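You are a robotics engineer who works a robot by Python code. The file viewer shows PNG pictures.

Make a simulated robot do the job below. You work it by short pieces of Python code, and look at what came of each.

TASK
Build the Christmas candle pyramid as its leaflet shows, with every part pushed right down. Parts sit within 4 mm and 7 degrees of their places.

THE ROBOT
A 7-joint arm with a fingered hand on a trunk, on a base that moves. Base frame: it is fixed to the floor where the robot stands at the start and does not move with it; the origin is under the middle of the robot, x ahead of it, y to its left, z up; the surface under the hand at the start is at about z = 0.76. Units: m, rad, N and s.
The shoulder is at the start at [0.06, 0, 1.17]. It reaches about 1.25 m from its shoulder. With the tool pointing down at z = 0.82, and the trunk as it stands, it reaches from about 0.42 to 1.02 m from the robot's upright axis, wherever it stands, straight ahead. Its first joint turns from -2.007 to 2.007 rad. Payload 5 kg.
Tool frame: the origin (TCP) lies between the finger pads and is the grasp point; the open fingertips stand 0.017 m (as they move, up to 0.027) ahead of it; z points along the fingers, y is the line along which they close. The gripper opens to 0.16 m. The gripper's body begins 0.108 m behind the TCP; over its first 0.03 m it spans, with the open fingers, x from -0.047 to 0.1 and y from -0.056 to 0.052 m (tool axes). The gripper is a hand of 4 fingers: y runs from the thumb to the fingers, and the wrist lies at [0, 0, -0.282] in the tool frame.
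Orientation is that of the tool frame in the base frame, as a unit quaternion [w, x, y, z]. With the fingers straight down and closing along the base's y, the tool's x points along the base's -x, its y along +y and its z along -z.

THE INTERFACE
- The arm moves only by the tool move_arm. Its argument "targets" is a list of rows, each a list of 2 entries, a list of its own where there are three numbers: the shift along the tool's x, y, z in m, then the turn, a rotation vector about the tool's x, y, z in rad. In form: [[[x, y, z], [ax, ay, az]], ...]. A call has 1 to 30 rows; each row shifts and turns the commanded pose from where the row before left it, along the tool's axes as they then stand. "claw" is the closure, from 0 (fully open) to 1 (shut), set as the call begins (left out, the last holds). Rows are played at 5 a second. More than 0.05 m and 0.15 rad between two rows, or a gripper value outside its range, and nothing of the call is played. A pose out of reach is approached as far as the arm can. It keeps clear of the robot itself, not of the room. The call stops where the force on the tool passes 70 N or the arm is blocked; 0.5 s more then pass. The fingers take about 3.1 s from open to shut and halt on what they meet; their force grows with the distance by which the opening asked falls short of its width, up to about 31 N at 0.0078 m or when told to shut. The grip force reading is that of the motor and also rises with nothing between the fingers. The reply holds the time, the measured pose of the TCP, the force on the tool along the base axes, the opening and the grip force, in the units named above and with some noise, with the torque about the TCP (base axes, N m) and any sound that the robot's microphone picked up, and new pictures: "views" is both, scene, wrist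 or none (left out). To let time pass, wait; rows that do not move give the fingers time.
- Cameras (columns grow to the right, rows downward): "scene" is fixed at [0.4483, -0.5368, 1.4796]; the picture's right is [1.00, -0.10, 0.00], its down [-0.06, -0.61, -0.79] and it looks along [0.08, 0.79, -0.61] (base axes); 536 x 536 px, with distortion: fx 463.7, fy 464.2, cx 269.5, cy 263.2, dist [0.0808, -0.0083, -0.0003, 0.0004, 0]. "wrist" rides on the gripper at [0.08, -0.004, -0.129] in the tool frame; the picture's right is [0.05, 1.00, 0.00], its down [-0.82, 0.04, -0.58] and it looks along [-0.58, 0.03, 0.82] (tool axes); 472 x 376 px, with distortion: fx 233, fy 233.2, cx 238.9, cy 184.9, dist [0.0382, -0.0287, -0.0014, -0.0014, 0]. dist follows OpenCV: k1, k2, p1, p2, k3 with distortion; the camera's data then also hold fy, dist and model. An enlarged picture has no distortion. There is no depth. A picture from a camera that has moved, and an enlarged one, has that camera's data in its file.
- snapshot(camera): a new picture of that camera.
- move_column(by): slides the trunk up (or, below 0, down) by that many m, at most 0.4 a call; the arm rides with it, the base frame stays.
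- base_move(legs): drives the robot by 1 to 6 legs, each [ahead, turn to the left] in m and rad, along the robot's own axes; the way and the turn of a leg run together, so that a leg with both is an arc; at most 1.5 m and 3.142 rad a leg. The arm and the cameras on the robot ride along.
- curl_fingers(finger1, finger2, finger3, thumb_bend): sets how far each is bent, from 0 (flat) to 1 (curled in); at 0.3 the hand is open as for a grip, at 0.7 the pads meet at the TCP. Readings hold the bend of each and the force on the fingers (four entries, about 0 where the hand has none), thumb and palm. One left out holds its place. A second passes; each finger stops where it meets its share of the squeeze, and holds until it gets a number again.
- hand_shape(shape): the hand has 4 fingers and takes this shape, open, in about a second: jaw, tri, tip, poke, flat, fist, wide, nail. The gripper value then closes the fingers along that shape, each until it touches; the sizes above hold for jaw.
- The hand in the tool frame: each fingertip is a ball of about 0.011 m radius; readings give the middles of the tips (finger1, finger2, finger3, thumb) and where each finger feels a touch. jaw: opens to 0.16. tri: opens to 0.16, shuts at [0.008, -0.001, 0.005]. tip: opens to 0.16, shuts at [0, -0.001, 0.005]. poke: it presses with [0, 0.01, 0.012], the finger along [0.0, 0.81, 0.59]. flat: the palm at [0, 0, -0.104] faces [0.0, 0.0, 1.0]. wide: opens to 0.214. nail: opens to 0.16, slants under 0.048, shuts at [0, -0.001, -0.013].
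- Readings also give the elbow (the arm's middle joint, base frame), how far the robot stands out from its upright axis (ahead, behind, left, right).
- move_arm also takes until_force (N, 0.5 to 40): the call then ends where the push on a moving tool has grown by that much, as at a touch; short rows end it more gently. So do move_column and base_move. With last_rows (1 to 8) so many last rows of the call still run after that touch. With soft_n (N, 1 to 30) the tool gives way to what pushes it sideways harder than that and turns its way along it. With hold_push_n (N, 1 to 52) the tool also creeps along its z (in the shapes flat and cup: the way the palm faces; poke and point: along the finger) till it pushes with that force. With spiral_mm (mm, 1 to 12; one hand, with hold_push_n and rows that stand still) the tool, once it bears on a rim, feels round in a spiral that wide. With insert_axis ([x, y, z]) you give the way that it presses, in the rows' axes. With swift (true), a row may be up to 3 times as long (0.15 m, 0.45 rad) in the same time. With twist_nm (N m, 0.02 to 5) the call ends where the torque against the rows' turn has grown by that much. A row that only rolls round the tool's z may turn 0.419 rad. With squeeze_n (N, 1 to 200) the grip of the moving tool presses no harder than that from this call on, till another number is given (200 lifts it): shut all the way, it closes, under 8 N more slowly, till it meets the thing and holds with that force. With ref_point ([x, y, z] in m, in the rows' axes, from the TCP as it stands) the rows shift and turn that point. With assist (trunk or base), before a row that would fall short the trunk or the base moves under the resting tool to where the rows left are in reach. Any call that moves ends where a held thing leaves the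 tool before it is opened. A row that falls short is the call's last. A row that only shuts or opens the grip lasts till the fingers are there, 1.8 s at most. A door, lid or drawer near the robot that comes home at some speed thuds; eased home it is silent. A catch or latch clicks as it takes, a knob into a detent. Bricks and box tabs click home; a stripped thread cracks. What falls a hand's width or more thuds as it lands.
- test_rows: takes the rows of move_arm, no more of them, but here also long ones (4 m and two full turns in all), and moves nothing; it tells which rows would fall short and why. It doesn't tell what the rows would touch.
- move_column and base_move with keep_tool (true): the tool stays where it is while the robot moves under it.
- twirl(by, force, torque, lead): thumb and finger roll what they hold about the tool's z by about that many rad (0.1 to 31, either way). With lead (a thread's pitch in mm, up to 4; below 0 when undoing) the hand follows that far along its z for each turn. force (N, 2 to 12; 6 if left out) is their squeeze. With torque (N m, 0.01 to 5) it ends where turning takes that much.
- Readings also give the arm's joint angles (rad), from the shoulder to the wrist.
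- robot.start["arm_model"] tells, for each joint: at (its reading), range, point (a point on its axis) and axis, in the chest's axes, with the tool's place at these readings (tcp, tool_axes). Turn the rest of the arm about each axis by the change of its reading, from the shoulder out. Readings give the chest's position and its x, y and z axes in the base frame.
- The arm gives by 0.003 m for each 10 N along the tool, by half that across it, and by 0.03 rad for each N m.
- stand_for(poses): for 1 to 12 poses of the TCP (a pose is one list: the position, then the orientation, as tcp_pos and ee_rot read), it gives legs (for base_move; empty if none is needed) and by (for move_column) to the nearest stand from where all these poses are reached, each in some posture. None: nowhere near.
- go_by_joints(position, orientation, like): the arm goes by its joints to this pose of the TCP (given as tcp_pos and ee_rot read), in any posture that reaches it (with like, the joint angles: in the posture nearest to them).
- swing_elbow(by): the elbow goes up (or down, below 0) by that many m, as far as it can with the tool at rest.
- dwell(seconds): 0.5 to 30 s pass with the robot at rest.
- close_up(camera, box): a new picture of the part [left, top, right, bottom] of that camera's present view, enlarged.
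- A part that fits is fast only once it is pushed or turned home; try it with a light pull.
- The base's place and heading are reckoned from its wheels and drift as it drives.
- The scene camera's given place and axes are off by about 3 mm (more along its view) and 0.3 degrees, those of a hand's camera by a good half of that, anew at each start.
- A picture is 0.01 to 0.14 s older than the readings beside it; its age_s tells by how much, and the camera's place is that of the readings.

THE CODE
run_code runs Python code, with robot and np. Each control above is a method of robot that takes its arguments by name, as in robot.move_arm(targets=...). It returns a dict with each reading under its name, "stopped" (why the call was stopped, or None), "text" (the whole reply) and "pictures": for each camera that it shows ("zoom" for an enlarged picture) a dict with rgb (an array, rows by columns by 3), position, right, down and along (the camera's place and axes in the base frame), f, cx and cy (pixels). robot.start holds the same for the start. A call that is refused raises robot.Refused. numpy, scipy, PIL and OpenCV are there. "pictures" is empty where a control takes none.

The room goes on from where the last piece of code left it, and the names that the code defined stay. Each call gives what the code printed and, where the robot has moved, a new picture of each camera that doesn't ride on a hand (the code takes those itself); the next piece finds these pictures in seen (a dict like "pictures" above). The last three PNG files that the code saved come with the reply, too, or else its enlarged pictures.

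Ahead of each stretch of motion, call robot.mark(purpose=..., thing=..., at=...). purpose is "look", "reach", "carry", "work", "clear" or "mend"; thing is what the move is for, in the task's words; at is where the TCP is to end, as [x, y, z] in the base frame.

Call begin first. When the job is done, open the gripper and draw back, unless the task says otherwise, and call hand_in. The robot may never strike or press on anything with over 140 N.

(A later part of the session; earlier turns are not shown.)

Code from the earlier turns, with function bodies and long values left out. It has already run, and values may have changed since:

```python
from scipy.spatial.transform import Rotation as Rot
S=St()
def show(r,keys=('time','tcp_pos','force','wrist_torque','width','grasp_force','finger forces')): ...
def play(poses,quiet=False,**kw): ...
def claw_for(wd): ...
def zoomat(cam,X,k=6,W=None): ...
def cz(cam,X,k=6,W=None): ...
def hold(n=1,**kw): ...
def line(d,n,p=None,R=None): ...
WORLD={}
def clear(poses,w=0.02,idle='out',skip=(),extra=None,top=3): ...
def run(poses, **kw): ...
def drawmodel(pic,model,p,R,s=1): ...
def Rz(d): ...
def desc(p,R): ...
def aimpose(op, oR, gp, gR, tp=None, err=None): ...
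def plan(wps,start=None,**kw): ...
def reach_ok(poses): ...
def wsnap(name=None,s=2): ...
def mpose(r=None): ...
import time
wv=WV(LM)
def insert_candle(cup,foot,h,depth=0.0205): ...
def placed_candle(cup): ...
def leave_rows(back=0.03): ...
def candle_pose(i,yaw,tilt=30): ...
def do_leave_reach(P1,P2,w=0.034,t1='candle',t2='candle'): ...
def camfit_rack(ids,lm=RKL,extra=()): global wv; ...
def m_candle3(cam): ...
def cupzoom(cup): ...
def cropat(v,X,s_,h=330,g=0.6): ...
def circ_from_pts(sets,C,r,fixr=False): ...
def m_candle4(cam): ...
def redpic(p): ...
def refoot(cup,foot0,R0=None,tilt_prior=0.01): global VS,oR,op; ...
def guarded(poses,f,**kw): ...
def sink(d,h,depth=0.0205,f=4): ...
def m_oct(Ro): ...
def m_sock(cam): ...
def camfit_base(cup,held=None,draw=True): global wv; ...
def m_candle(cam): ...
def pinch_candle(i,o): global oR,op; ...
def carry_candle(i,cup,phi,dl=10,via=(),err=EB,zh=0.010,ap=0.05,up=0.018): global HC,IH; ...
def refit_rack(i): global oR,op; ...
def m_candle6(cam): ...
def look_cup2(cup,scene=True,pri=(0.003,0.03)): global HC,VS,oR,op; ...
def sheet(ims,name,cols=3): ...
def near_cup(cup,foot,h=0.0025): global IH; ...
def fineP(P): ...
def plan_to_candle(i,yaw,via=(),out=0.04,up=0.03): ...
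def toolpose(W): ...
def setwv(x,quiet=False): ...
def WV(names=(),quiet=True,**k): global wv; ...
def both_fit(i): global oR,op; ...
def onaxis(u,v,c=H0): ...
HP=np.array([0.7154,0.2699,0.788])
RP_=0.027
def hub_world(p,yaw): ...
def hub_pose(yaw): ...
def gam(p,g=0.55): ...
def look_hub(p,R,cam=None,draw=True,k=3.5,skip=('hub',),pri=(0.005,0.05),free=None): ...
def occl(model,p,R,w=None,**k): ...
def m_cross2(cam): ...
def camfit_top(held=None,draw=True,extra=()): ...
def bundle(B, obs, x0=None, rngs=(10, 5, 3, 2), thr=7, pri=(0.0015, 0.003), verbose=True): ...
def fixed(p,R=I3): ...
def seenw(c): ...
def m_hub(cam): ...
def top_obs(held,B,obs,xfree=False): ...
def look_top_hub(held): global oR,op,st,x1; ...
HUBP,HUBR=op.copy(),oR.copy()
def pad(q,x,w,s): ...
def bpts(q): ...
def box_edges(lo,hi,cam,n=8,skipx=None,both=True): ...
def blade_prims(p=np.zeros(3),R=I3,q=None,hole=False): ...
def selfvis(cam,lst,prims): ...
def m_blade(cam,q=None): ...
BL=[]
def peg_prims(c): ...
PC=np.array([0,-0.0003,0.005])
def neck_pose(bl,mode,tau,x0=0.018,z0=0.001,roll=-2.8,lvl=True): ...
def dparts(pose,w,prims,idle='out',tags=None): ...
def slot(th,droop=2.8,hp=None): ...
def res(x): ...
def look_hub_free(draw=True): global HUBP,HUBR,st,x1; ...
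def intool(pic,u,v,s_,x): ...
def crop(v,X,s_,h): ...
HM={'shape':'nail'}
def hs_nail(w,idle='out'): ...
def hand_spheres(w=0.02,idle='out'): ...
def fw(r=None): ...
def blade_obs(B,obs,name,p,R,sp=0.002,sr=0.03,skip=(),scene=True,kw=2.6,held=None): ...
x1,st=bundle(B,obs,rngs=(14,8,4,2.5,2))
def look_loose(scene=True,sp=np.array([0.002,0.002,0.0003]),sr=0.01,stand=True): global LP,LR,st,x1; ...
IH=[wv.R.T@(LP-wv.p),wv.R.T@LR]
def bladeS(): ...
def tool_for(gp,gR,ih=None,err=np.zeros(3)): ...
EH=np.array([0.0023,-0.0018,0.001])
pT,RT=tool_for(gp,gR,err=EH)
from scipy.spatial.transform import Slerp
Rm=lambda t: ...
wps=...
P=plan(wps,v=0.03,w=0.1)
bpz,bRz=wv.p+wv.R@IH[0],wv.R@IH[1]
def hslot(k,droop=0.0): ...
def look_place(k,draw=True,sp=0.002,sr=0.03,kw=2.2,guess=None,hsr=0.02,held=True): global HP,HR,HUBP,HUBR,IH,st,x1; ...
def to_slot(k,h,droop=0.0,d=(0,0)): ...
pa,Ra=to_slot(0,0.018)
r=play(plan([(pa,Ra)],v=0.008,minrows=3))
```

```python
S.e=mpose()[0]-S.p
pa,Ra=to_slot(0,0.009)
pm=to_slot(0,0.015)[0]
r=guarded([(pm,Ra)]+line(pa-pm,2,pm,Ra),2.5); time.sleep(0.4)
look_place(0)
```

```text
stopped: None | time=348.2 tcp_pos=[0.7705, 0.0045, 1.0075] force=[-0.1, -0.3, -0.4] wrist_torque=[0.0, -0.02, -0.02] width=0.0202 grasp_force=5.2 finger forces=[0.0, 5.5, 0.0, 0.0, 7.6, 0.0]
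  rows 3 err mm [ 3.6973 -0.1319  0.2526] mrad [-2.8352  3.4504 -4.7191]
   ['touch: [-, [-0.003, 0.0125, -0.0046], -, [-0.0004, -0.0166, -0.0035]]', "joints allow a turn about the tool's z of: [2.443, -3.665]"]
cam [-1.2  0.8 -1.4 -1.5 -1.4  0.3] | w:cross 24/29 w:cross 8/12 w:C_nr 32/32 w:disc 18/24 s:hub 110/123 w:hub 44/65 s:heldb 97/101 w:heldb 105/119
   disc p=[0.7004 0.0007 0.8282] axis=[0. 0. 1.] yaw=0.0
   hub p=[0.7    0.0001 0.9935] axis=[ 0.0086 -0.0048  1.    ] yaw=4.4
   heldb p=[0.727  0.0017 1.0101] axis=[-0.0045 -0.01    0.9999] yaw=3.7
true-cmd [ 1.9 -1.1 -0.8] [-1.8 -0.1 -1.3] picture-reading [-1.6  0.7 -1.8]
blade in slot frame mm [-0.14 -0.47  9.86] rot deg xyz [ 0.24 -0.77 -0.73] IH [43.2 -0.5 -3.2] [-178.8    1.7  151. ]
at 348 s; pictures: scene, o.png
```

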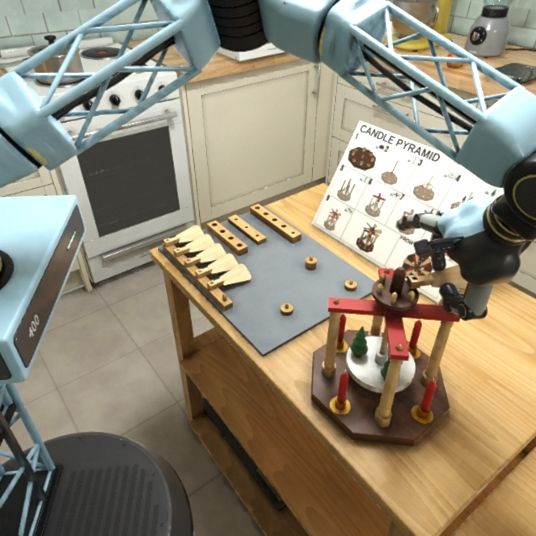

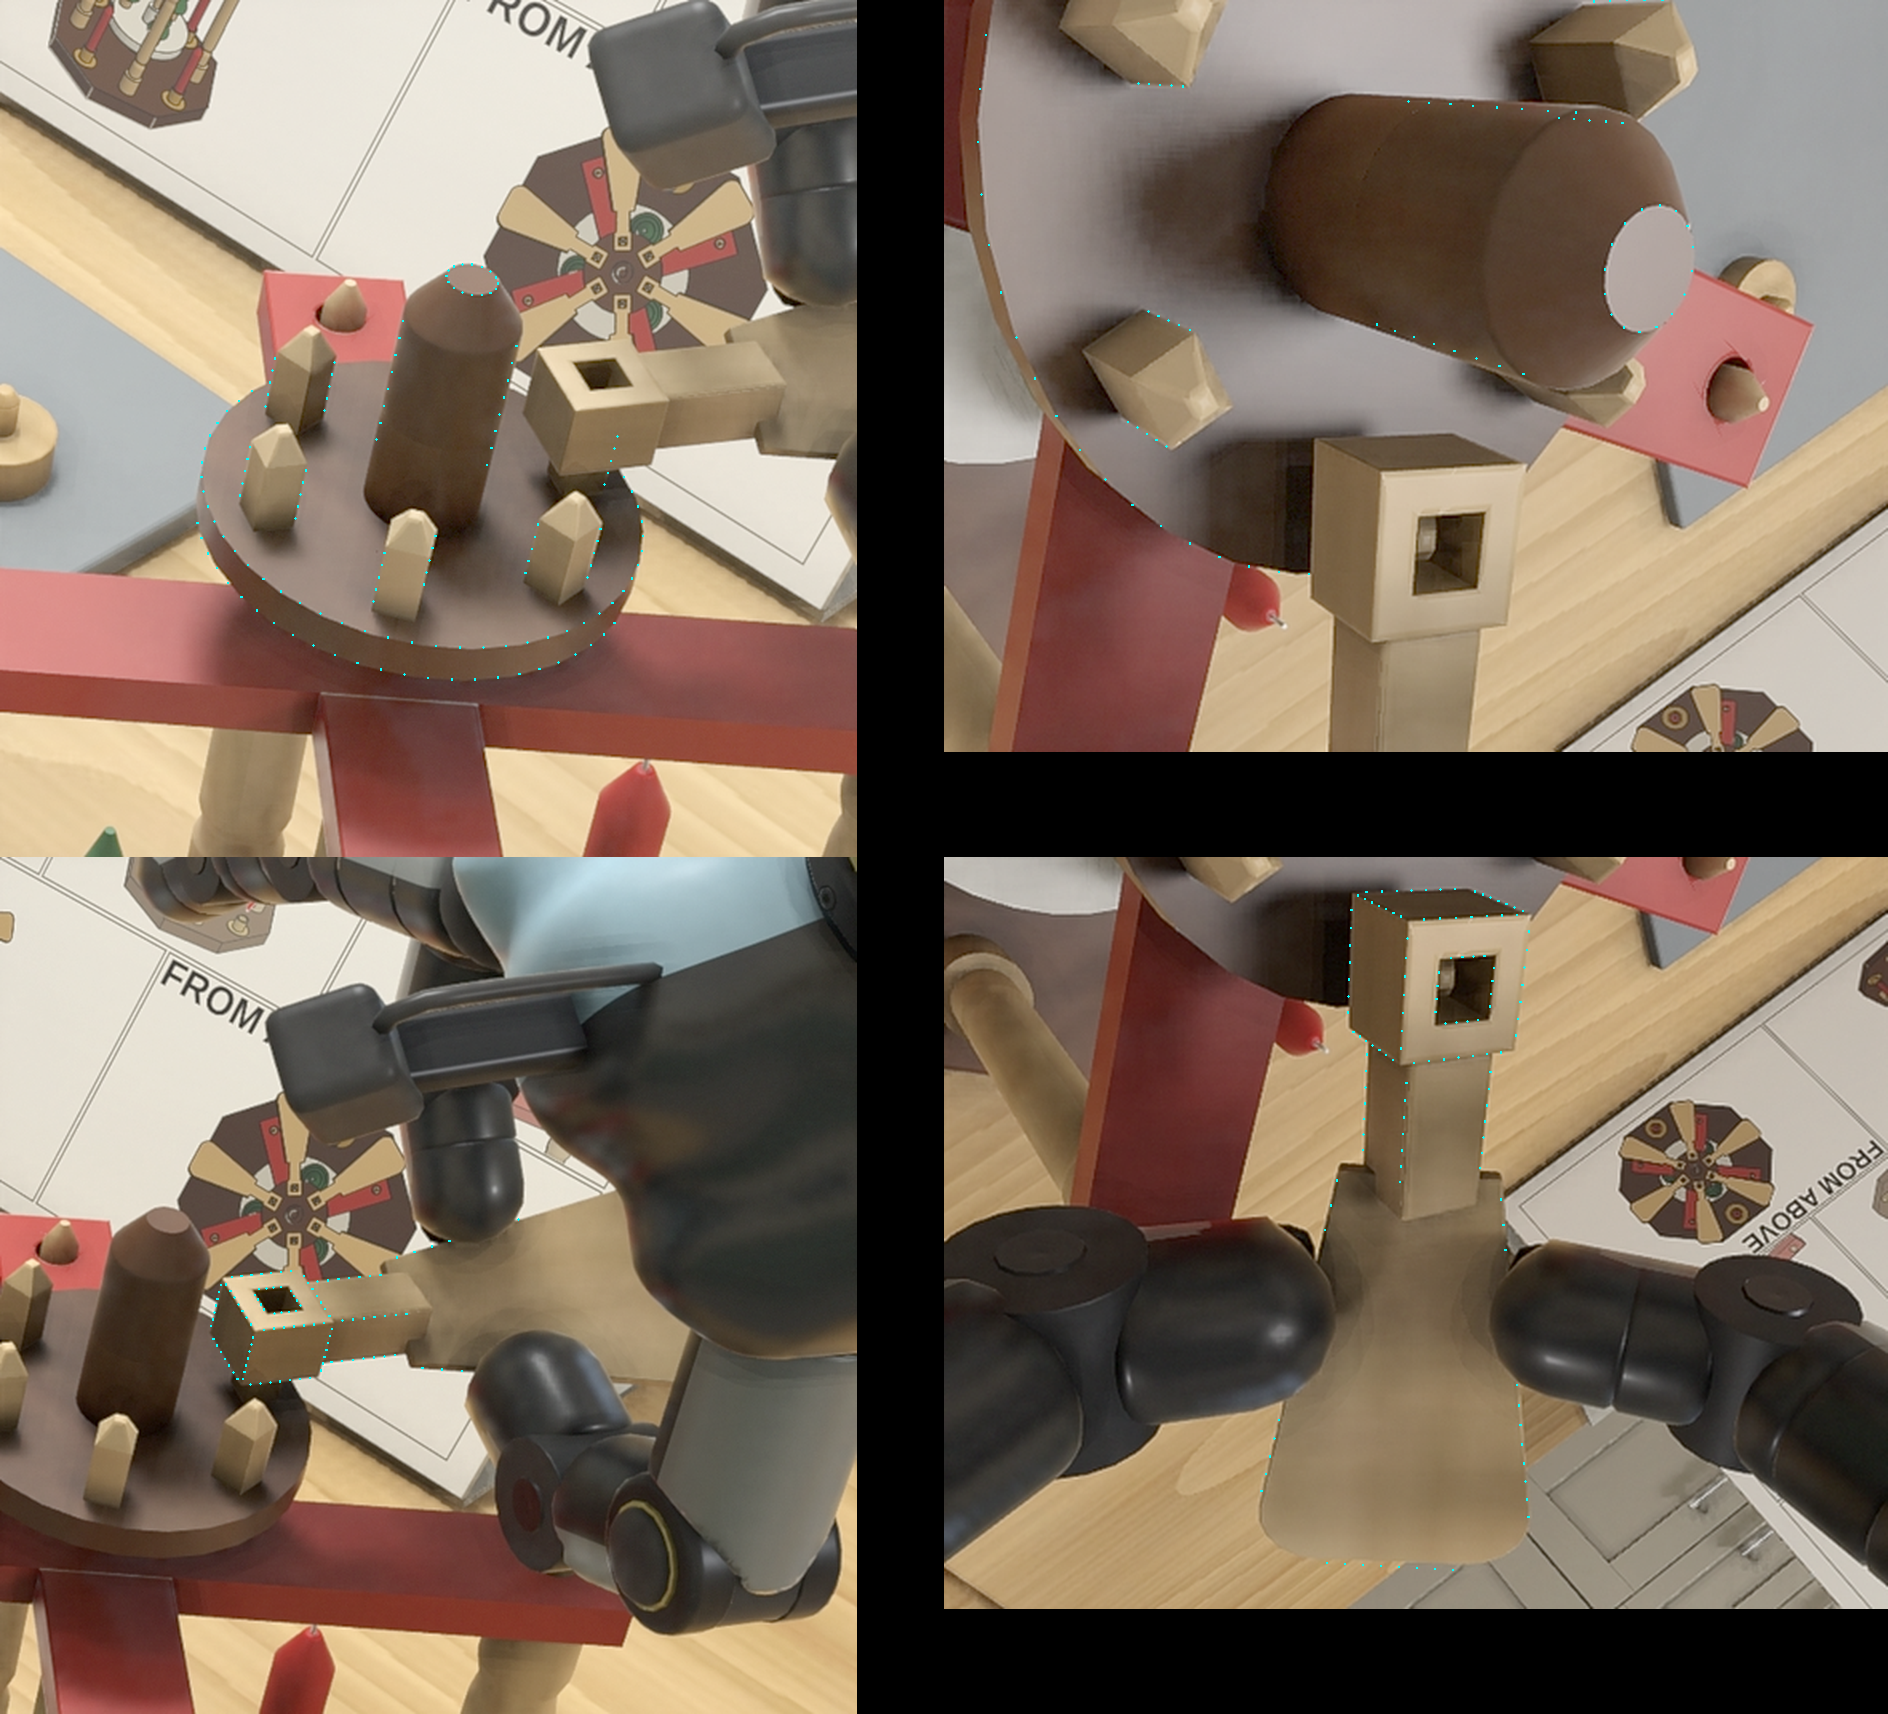

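```python
robot.mark(purpose='work',thing='blade',at=(wv.p-[0,0,0.0105]).round(4).tolist())
S.e=mpose()[0]-S.p
r=guarded(line([0.0002,0.0003,-0.0106],4),2.5); time.sleep(0.4)
look_place(0)
```

```text
stopped: None | time=349.5 tcp_pos=[0.7696, 0.0059, 0.9975] force=[0.2, 0.7, 0.2] wrist_torque=[-0.01, -0.03, 0.01] width=0.0204 grasp_force=4.7 finger forces=[0.1, 5.9, 0.1, 0.0, 7.5, 0.0]
  rows 4 err mm [2.5909 0.9639 0.8526] mrad [-2.8352  3.4504 -4.7191]
   ['touch: [-, [-0.0026, 0.0124, -0.0039], -, [-0.0019, -0.0161, -0.0045]]', "joints allow a turn about the tool's z of: [2.443, -3.665]"]
cam [-1.3 -0.7 -0.9  0.1 -2.3  0.3] | w:cross 22/28 w:cross 6/14 w:C_nr 32/32 w:disc 23/25 s:hub 110/123 w:hub 43/59 s:heldb 82/89 w:heldb 101/117
   disc p=[0.7004 0.0006 0.8282] axis=[0. 0. 1.] yaw=0.0
   hub p=[ 0.7004 -0.0002  0.9936] axis=[ 0.0108 -0.0032  0.9999] yaw=4.2
   heldb p=[0.7274 0.002  1.0004] axis=[-0.0004 -0.011   0.9999] yaw=3.8
true-cmd [ 2.2 -1.  -0. ] [-1.2 -0.6 -1.9] picture-reading [ 0.5 -0.9 -0.7]
blade in slot frame mm [0.05 0.24 0.07] rot deg xyz [ 0.4  -0.67 -0.45] IH [43.2 -0.5 -3.4] [-178.8    1.4  151.1]
at 349 s; pictures: scene, o.png
```

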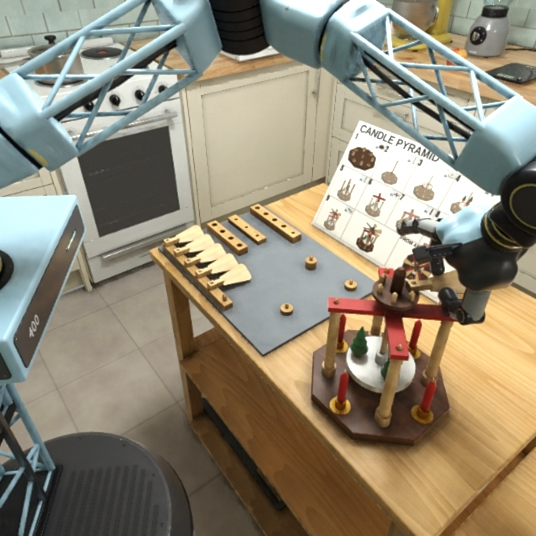

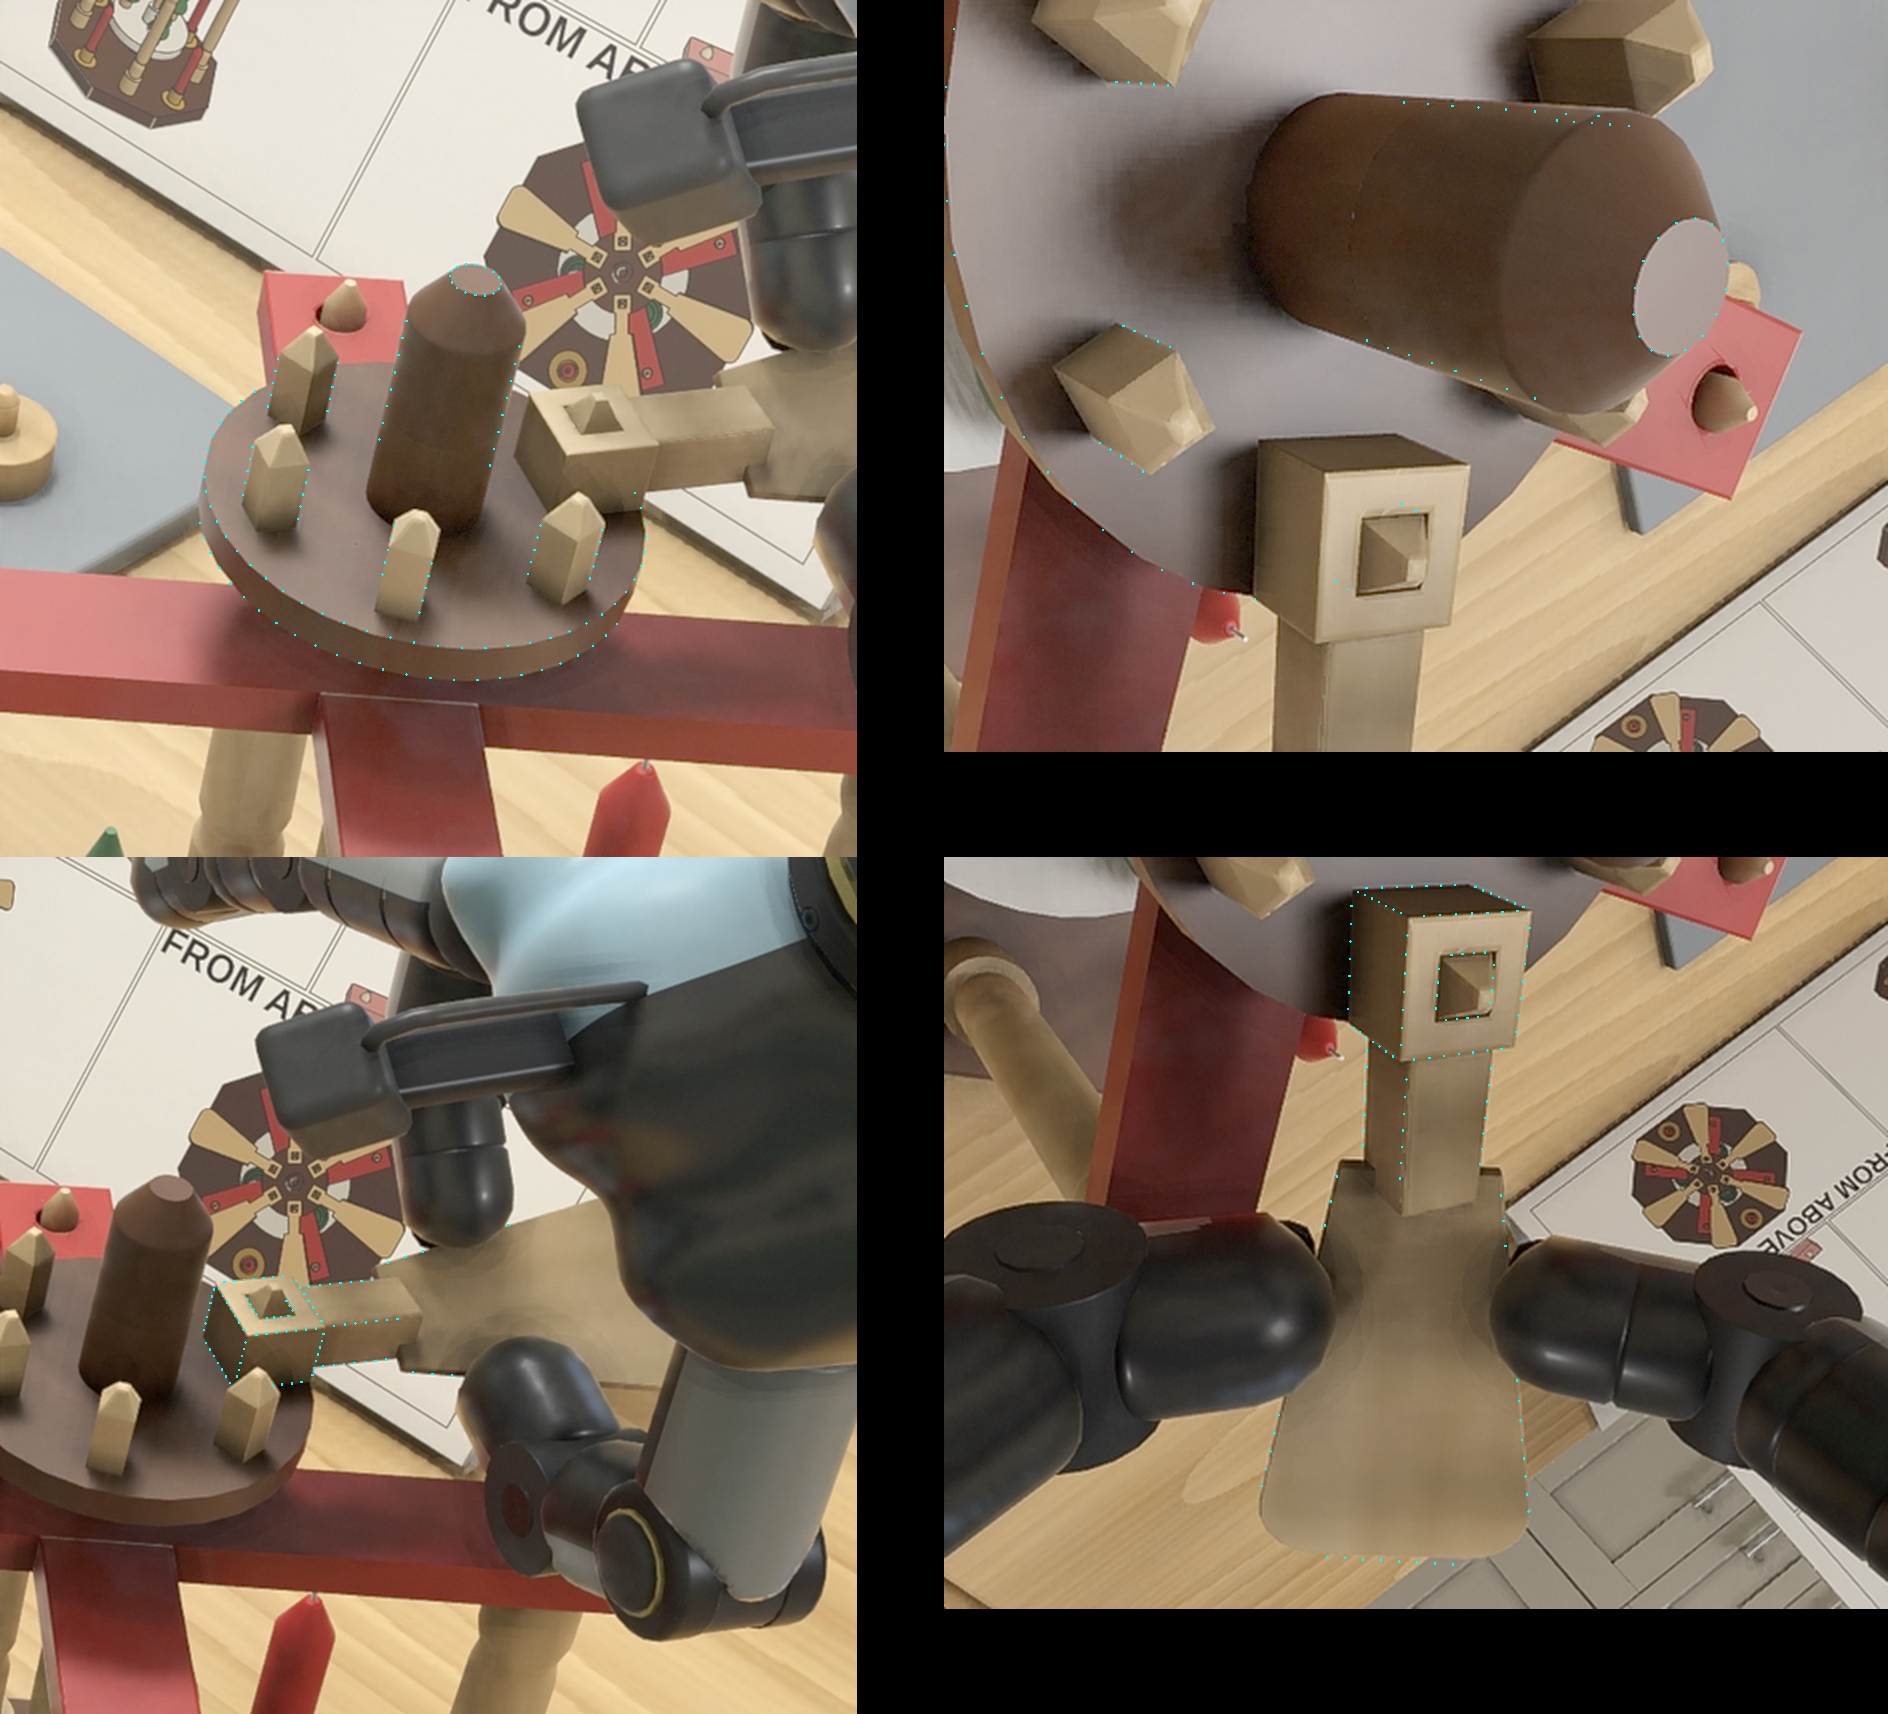

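```python
WORLD['hub']=hub_world(HUBP,np.degrees(np.arctan2(HUBR[1,0],HUBR[0,0])))
WORLD['pb0']=blade_prims(*hslot(0,2.8))
for w_ in (0.036,0.042,0.048):
    print(w_,clear([(wv.p-wv.R[:,2]*d,wv.R) for d in np.arange(0,0.05,0.002)],w=w_,idle='both',top=3))
print(BL[4],neck_pose(BL[4],'A',9,0.0185,0.0025))
print(S.last['joint angles'])
```

```text
0.036 [(2.6, 'pb0', 'thumbtip', 1), (16.6, 'ppP_right', 'thumbtip', 0), (19.2, 'cross', 'thumbtip', 0)]
0.042 [(5.0, 'pb0', 'thumbtip', 0), (15.8, 'ppP_right', 'thumbtip', 0), (18.4, 'cross', 'thumbtip', 0)]
0.048 [(7.6, 'pb0', 'thumbtip', 0), (15.0, 'ppP_right', 'thumbtip', 0), (17.6, 'cross', 'thumbtip', 0)]
(array([0.2834, 0.46  , 0.793 ]), array([[ 0.8474, -0.5289,  0.0466],
       [ 0.5285,  0.8487,  0.0207],
       [-0.0505,  0.0072,  0.9987]])) (array([0.2985, 0.4695, 0.7995]), array([[-0.8381, -0.535 ,  0.1067],
       [-0.5227,  0.8434,  0.1241],
       [-0.1564,  0.0482, -0.9865]]))
[-0.513, 1.107, -1.19, 1.573, -1.792, -1.67, 0.565]
at 349 s; pictures: none, as the robot has not moved
```

```python
zt=S.R[:,2].copy(); p0=S.p.copy()
robot.mark(purpose='clear',thing='blade',at=(wv.p-0.05*zt).round(4).tolist())
r=hold(3,claw=claw_for(0.046)); print(r['bend'],r['fingertips'])
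time.sleep(0.3)
look_place(0,guess=hslot(0,2.0),held=False)
```

```text
stopped: None | time=351.3 tcp_pos=[0.7695, 0.006, 0.9974] force=[-1.1, -1.0, 0.7] wrist_torque=[0.01, 0.02, 0.01] width=0.0474 grasp_force=0.1 finger forces=[0.0, 0.1, 0.0, 0.1, 0.0, 0.0]
  rows 3 err mm [2.4904 1.0635 0.7526] mrad [-4.7077  1.9339 -7.13  ]
   ['mean force: [0.13, 0.12, -0.11]', "joints allow a turn about the tool's z of: [2.443, -3.665]"]
[0.02, 0.63, 0.02, 0.46] [[0.03, 0.1243, -0.0138], [0.0001, 0.0325, -0.0121], [-0.0304, 0.1243, -0.0153], [-0.0002, -0.0361, -0.0138]]
cam [-1.4 -0.7 -1.1 -0.1 -3.1  0.7] | w:cross 20/25 w:cross 2/17 w:C_nr 33/33 w:disc 22/25 s:hub 111/123 w:hub 51/67 s:heldb 85/99 w:heldb 116/128
   disc p=[0.7005 0.0005 0.8282] axis=[0. 0. 1.] yaw=0.0
   hub p=[ 0.7012 -0.0001  0.9936] axis=[ 0.0316 -0.      0.9995] yaw=1.9
   heldb p=[0.7284 0.0007 1.0004] axis=[0.076  0.0293 0.9967] yaw=1.6
true-cmd [ 2.  -1.1  0.1] [-1.  -1.  -1.4] picture-reading [ 0.6 -0.9 -0.7]
blade in slot frame mm [-0.05 -0.1   0.63] rot deg xyz [-1.6   2.6  -0.19] IH [43.2 -0.5 -3.4] [-178.8    1.4  151.1]
at 351 s; pictures: scene, o.png
```

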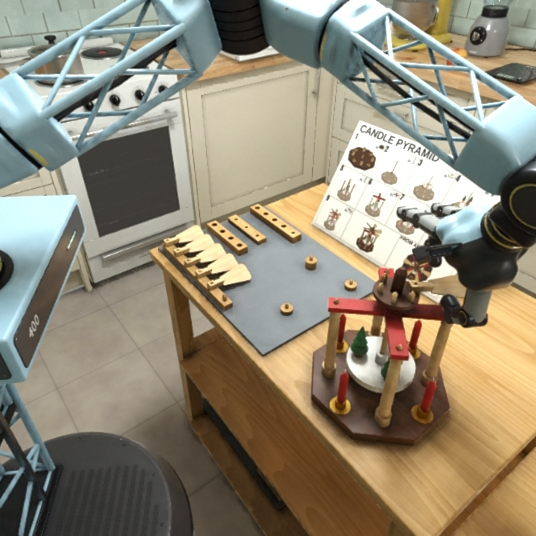

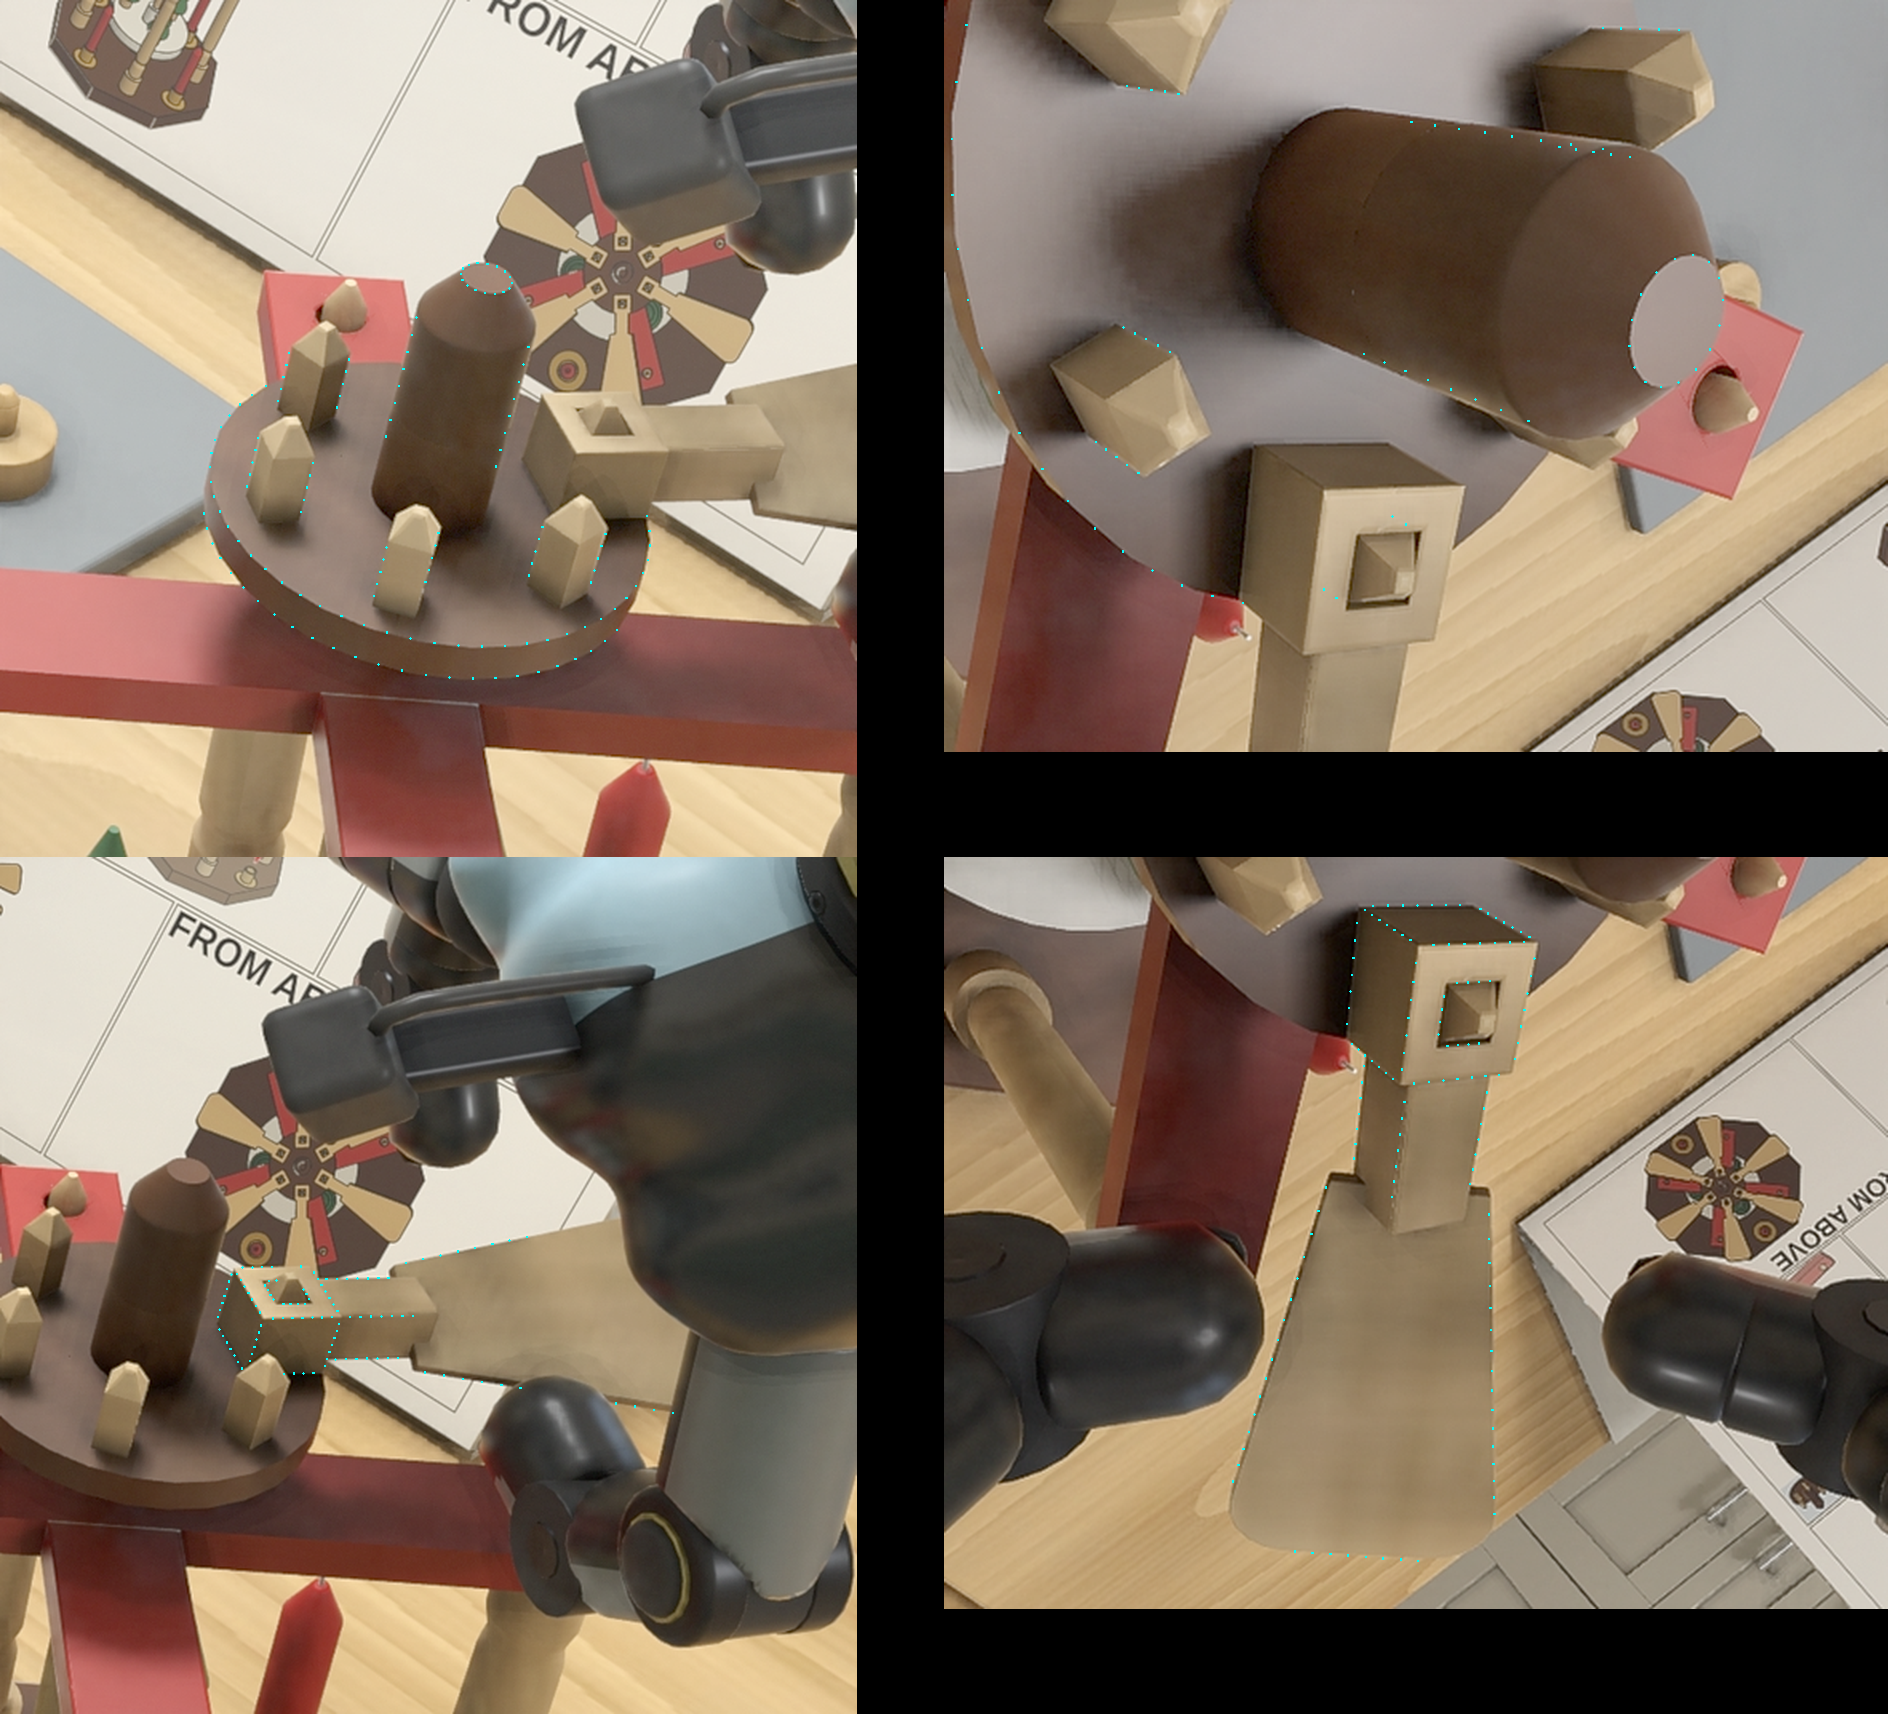

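```python
def hub_prims(p,R):
    o=hub_world(p,np.degrees(np.arctan2(R[1,0],R[0,0]))); return o
REL={}
def sync_hub():
    WORLD['hub']=hub_prims(HUBP,HUBR)
    for k,(dp,dR) in REL.items():
        gp,gR=hslot(k); WORLD['pb%d'%k]=blade_prims(gp+gR@dp,gR@dR)
def keep_rel(k):
    gp,gR=hslot(k); REL[k]=(gR.T@(HP-gp),gR.T@HR); sync_hub()
time.sleep(1.0)
look_place(0,guess=(HP,HR),held=False,draw=False); keep_rel(0)
print(clear([(wv.p-wv.R[:,2]*d,wv.R) for d in np.arange(0,0.05,0.002)],w=0.0474,idle='both',top=3))
HM['shape']='tip'
for i in (4,3,2,1,0):
    pg,Rg=neck_pose(BL[i],'A',9,0.0185,0.0025)
    for w_ in (0.020,0.024,0.028):
        print(i,w_,clear([(pg+[0,0,z],Rg) for z in np.arange(0,0.04,0.002)],w=w_,idle='both',skip=['blade%d'%j for j in range(i+1,5)],top=4))
HM['shape']='nail'
```

```text
cam [-1.4 -0.8 -1.2  0.4 -3.1  0.5] | w:cross 20/25 w:cross 1/17 w:C_nr 33/33 w:disc 22/25 s:hub 114/125 w:hub 49/66 s:heldb 82/93 w:heldb 110/122
   disc p=[0.7005 0.0006 0.8282] axis=[0. 0. 1.] yaw=0.0
   hub p=[ 0.7012 -0.0001  0.9937] axis=[ 0.0306 -0.0015  0.9995] yaw=1.8
   heldb p=[0.7283 0.0005 1.0006] axis=[0.0782 0.0333 0.9964] yaw=1.7
true-cmd [ 2.  -1.1  0.1] [-0.9 -1.4 -1.8] picture-reading [ 0.6 -0.9 -0.7]
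blade in slot frame mm [-0.2  -0.14  0.7 ] rot deg xyz [-1.92  2.79 -0.01] IH [43.2 -0.5 -3.4] [-178.8    1.4  151.1]
[(4.3, 'pb0', 'thumbtip', 1), (15.3, 'ppP_right', 'thumbtip', 0), (17.7, 'cross', 'thumbtip', 0)]
4 0.02 [(-0.0, 'brack', 'thumbtip', 0), (0.7, 'blade4', 'f2tip', 1), (7.6, 'blade3', 'thumb', 0), (8.2, 'mat', 'thumbtip', 0)]
4 0.024 [(-0.1, 'brack', 'thumbtip', 0), (2.2, 'blade4', 'f2tip', 1), (6.2, 'blade3', 'thumbtip', 0), (8.1, 'mat', 'thumbtip', 0)]
4 0.028 [(-0.2, 'brack', 'thumbtip', 0), (3.9, 'blade4', 'f2tip', 1), (4.5, 'blade3', 'thumbtip', 0), (8.1, 'mat', 'thumbtip', 0)]
3 0.02 [(-0.2, 'brack', 'thumbtip', 0), (0.6, 'blade3', 'f2tip', 1), (7.5, 'blade2', 'thumbtip', 0), (8.1, 'mat', 'thumbtip', 0)]
3 0.024 [(-0.2, 'brack', 'thumbtip', 0), (2.2, 'blade3', 'f2tip', 1), (5.8, 'blade2', 'thumbtip', 0), (8.0, 'mat', 'thumbtip', 0)]
3 0.028 [(-0.3, 'brack', 'thumbtip', 0), (3.9, 'blade3', 'f2tip', 1), (4.1, 'blade2', 'thumbtip', 0), (7.9, 'mat', 'thumbtip', 0)]
2 0.02 [(-2.5, 'brack', 'idle', 0), (-0.3, 'pegs', 'idle', 0), (0.6, 'blade2', 'f2tip', 1), (7.8, 'blade1', 'thumbtip', 0)]
2 0.024 [(-2.5, 'brack', 'idle', 0), (-0.3, 'pegs', 'idle', 0), (2.1, 'blade2', 'f2tip', 1), (6.2, 'blade1', 'thumbtip', 0)]
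2 0.028 [(-2.5, 'brack', 'idle', 0), (-0.3, 'pegs', 'idle', 0), (3.8, 'blade2', 'f2tip', 1), (4.5, 'blade1', 'thumbtip', 0)]
1 0.02 [(-2.4, 'brack', 'idle', 0), (-0.0, 'pegs', 'idle', 0), (0.6, 'blade1', 'f2tip', 1), (7.8, 'blade0', 'thumbtip', 0)]
1 0.024 [(-2.4, 'brack', 'idle', 0), (-0.0, 'pegs', 'idle', 0), (2.2, 'blade1', 'f2tip', 1), (6.2, 'blade0', 'thumbtip', 0)]
1 0.028 [(-2.4, 'brack', 'idle', 0), (-0.0, 'pegs', 'idle', 0), (3.8, 'blade1', 'f2tip', 1), (4.4, 'blade0', 'thumbtip', 0)]
0 0.02 [(-2.3, 'brack', 'idle', 0), (0.6, 'blade0', 'f2tip', 1), (0.6, 'pegs', 'idle', 0), (7.9, 'mat', 'thumbtip', 0)]
0 0.024 [(-2.3, 'brack', 'idle', 0), (0.6, 'pegs', 'idle', 0), (2.2, 'blade0', 'f2tip', 1), (7.8, 'mat', 'thumbtip', 0)]
0 0.028 [(-2.3, 'brack', 'idle', 0), (0.6, 'pegs', 'idle', 0), (3.8, 'blade0', 'f2tip', 1), (7.7, 'mat', 'thumbtip', 0)]
at 351 s; pictures: 1667_zoom.png, 1668_zoom.png, 1669_zoom.png
```

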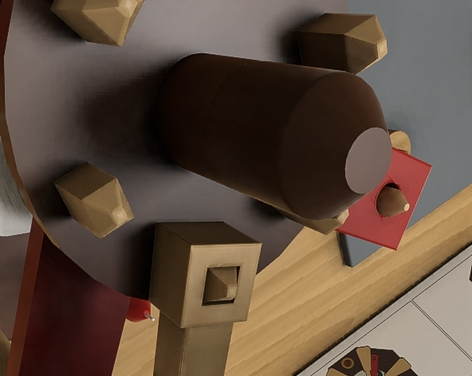

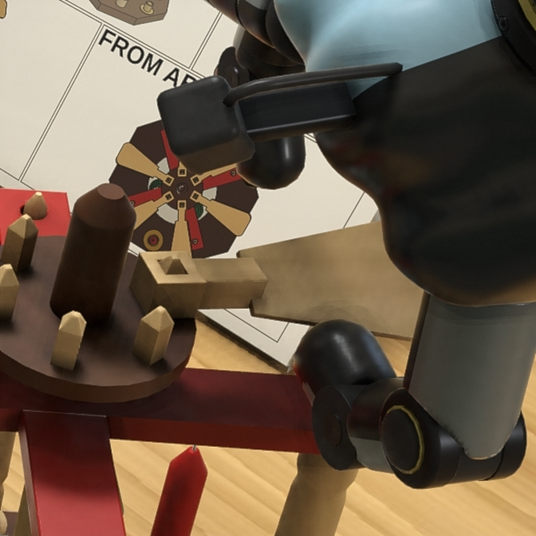

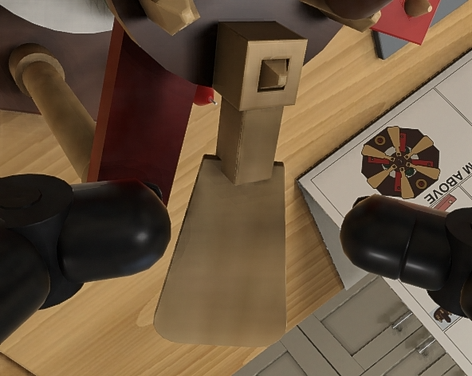

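```python
TAU,X0,Z0=9,0.0185,0.0025
ER=np.array([0.0022,-0.0013,0.0003])
pg,Rg=neck_pose(BL[4],'A',TAU,X0,Z0)
zt=S.R[:,2].copy(); p0=S.p.copy(); yt=S.R[:,1].copy()
sl=Slerp([0,1],Rot.from_matrix([S.R,Rg])); Rm=lambda t:sl(t).as_matrix()
P1=plan([(p0-0.03*zt-0.002*yt,S.R),(p0-0.055*zt+[-0.03,0.02,0.05],Rm(0.3))],blend=0.02,v=0.03,v0=0.15,v1=0.6)
print(len(P1),clear([(p+wv.err,R) for p,R in fineP([(S.p,S.R)]+P1)],w=0.0474,idle='both',top=2),reach_ok(P1))
HM['shape']='tip'
print('open',clear(P1[-1:],w=0.16,idle='both',top=2))
P2=plan([(np.array([0.45,0.33,1.02]),Rm(0.85)),(pg-ER+[0,0,0.11],Rg),(pg-ER+[0,0,0.04],Rg)],start=P1[-1],blend=0.06)
print(len(P2),clear(fineP(P2[:8]),w=0.16,idle='both',top=2),clear(fineP(P2),w=0.08,idle='both',top=2),reach_ok(P1+P2))
```

```text
5 [(4.5, 'pb0', 'thumbtip', 0), (15.2, 'ppP_right', 'thumbtip', 0)] every row is in reach
open [(70.6, 'hub', 'thumbtip', 0), (78.1, 'pb0', 'thumbtip', 0)]
21 [(-9.3, 'hub', 'thumbtip', 7), (24.1, 'pb0', 'thumbtip', 6)] [(6.4, 'hub', 'thumbtip', 4), (16.8, 'pegs', 'thumbtip', 60)] every row is in reach
at 351 s; pictures: scene
```

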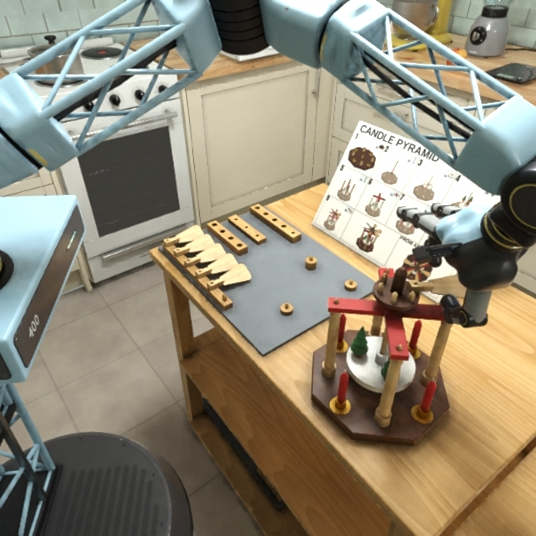

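```python
HM['shape']='nail'
P1=plan([(p0-0.03*zt-0.002*yt,S.R),(p0-0.07*zt+[0,0.02,0.03],Rm(0.15)),(np.array([0.68,0.13,1.11]),Rm(0.45))],blend=0.03,v=0.035,v0=0.15,v1=0.6)
c1=clear([(p+wv.err,R) for p,R in fineP([(S.p,S.R)]+P1)],w=0.0474,idle='both',top=3); print(len(P1),c1,reach_ok(P1))
HM['shape']='tip'
P2=plan([(np.array([0.45,0.35,1.02]),Rm(0.9)),(pg-ER+[0,0,0.11],Rg),(pg-ER+[0,0,0.04],Rg)],start=P1[-1],blend=0.06)
c2=clear(fineP([P1[-1]]+P2[:10]),w=0.16,idle='both',top=2); c3=clear(fineP(P2),w=0.08,idle='both',top=2); print(len(P2),c2,c3,reach_ok(P1+P2))
assert c1[0][0]>3 and c2[0][0]>25 and c3[0][0]>10
robot.mark(purpose='clear',thing='blade',at=P1[-1][0].round(4).tolist())
r=play(P1); assert not r['stopped']
robot.mark(purpose='reach',thing='blade',at=pg.round(4).tolist())
r=robot.hand_shape(shape='tip'); S.last=r; show(r)
r=run(P2,claw=claw_for(0.025)); time.sleep(0.4); print(r['fingertips'],r['bend'],fw())
```

```text
9 [(4.5, 'pb0', 'thumbtip', 0), (15.2, 'ppP_right', 'thumbtip', 0), (17.7, 'cross', 'thumbtip', 0)] every row is in reach
18 [(44.6, 'hub', 'thumbtip', 0), (69.1, 'pb0', 'thumbtip', 0)] [(16.8, 'pegs', 'thumbtip', 51), (18.1, 'blade3', 'thumbtip', 51)] every row is in reach
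stopped: None | time=353.6 tcp_pos=[0.6844, 0.1256, 1.1112] force=[0.5, 0.2, 0.3] wrist_torque=[0.0, 0.03, 0.02] width=0.0474 grasp_force=0.0 finger forces=[0.1, 0.0, 0.0, 0.0, 0.0, 0.1]
  rows 9 err mm [ 4.9153 -0.4486  1.8056] mrad [-3.9728  4.2308 -4.3576]
   ["joints allow a turn about the tool's z of: [2.443, -3.84]"]
stopped: None | time=354.5 tcp_pos=[0.6817, 0.1245, 1.1116] force=[-0.3, -0.5, -0.4] wrist_torque=[-0.01, 0.01, 0.01] width=0.1594 grasp_force=0.0 finger forces=[0.0, 0.1, 0.0, 0.1, 0.1, 0.0]
stopped: None | time=360.4 tcp_pos=[0.299, 0.4681, 0.8379] force=[-0.2, 0.0, 0.3] wrist_torque=[-0.04, -0.01, 0.01] width=0.0266 grasp_force=0.1 finger forces=[0.0, 0.0, 0.1, 0.1, 0.1, 0.1]
  rows 18 err mm [ 1.6401 -0.5092 -0.7067] mrad [-1.3616 -0.7899 -1.833 ]
   ["joints allow a turn about the tool's z of: [2.094, -4.887]"]
[[0.03, 0.1238, -0.0131], [-0.0007, 0.0228, 0.0063], [-0.0303, 0.1228, -0.0136], [0.0001, -0.0266, 0.0032]] [0.02, 0.64, 0.02, 0.63] 0.0282
at 360 s; pictures: scene
```

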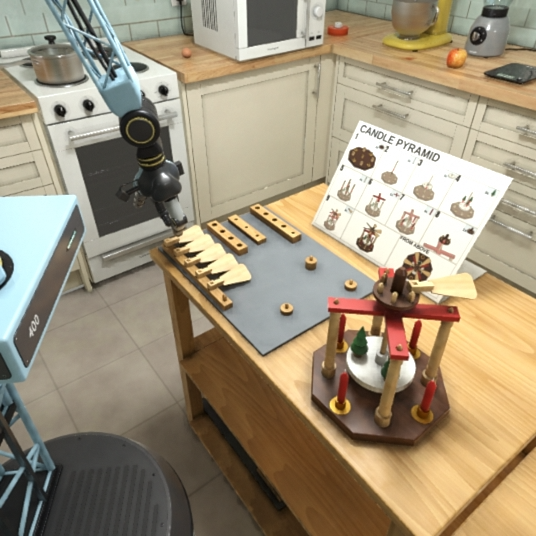

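```python
def look_rack(i,draw=True,sp=0.001,sr=0.02,others=1):
    global x1,st
    WV(); B={};obs=[]
    for j in range(i,max(i-1-others,-1),-1):
        p,R=BL[j]; name='blade%d'%j; B[name]=dict(p=p,R=R,sp=sp,sr=sr); mm=occl(m_blade,p,R,skip=(name,'pegs'),m=0.0005)
        obs.append(('scene',gam(zoomat('scene',p+R@[0.04,0,0],6),0.8),name,mm))
        obs.append(('wrist',gam(zoomat('wrist',p+R@[0.035,0,0],2.6,wv.W),0.8),name,mm))
    x1,st=bundle(B,obs,rngs=(12,7,4,2.5,2)); setwv(x1)
    for n in B: j=int(n[-1]); BL[j]=st[n]; WORLD[n]=blade_prims(*BL[j])
    p,R=BL[i]; t=S.last['fingertips']; mid=(np.array(t[1])+np.array(t[3]))/2
    print('pinch point in blade frame',np.round(1000*R.T@(wv.p+wv.R@PC-p),2),'ball mid',np.round(1000*R.T@(wv.p+wv.R@mid-p),2),'tool y in blade',np.round(R.T@wv.R[:,1],3))
    if draw: sheet([bundle.draw(0,1.6),bundle.draw(1,2)],'o.png',2)
look_rack(4)
w=wsnap('w.png',2)
```

```text
cam [-1.1  0.9  0.4  0.2 -0.8  0.7] | s:blade4 105/119 w:blade4 83/100 s:blade3 111/128 w:blade3 86/94
   blade4 p=[0.2834 0.4602 0.7929] axis=[0.0407 0.0282 0.9988] yaw=31.9
   blade3 p=[0.3113 0.4154 0.7929] axis=[0.0396 0.028  0.9988] yaw=31.7
true-cmd [ 2.8 -0.1 -1.7] [-1.8 -0.3  1.8] picture-reading [-0.2  0.7 -1.3]
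pinch point in blade frame [17.73  0.44 40.56] ball mid [17.99 -1.17 40.79] tool y in blade [-0.013  0.999  0.048]
at 360 s; pictures: o.png, w.png
```

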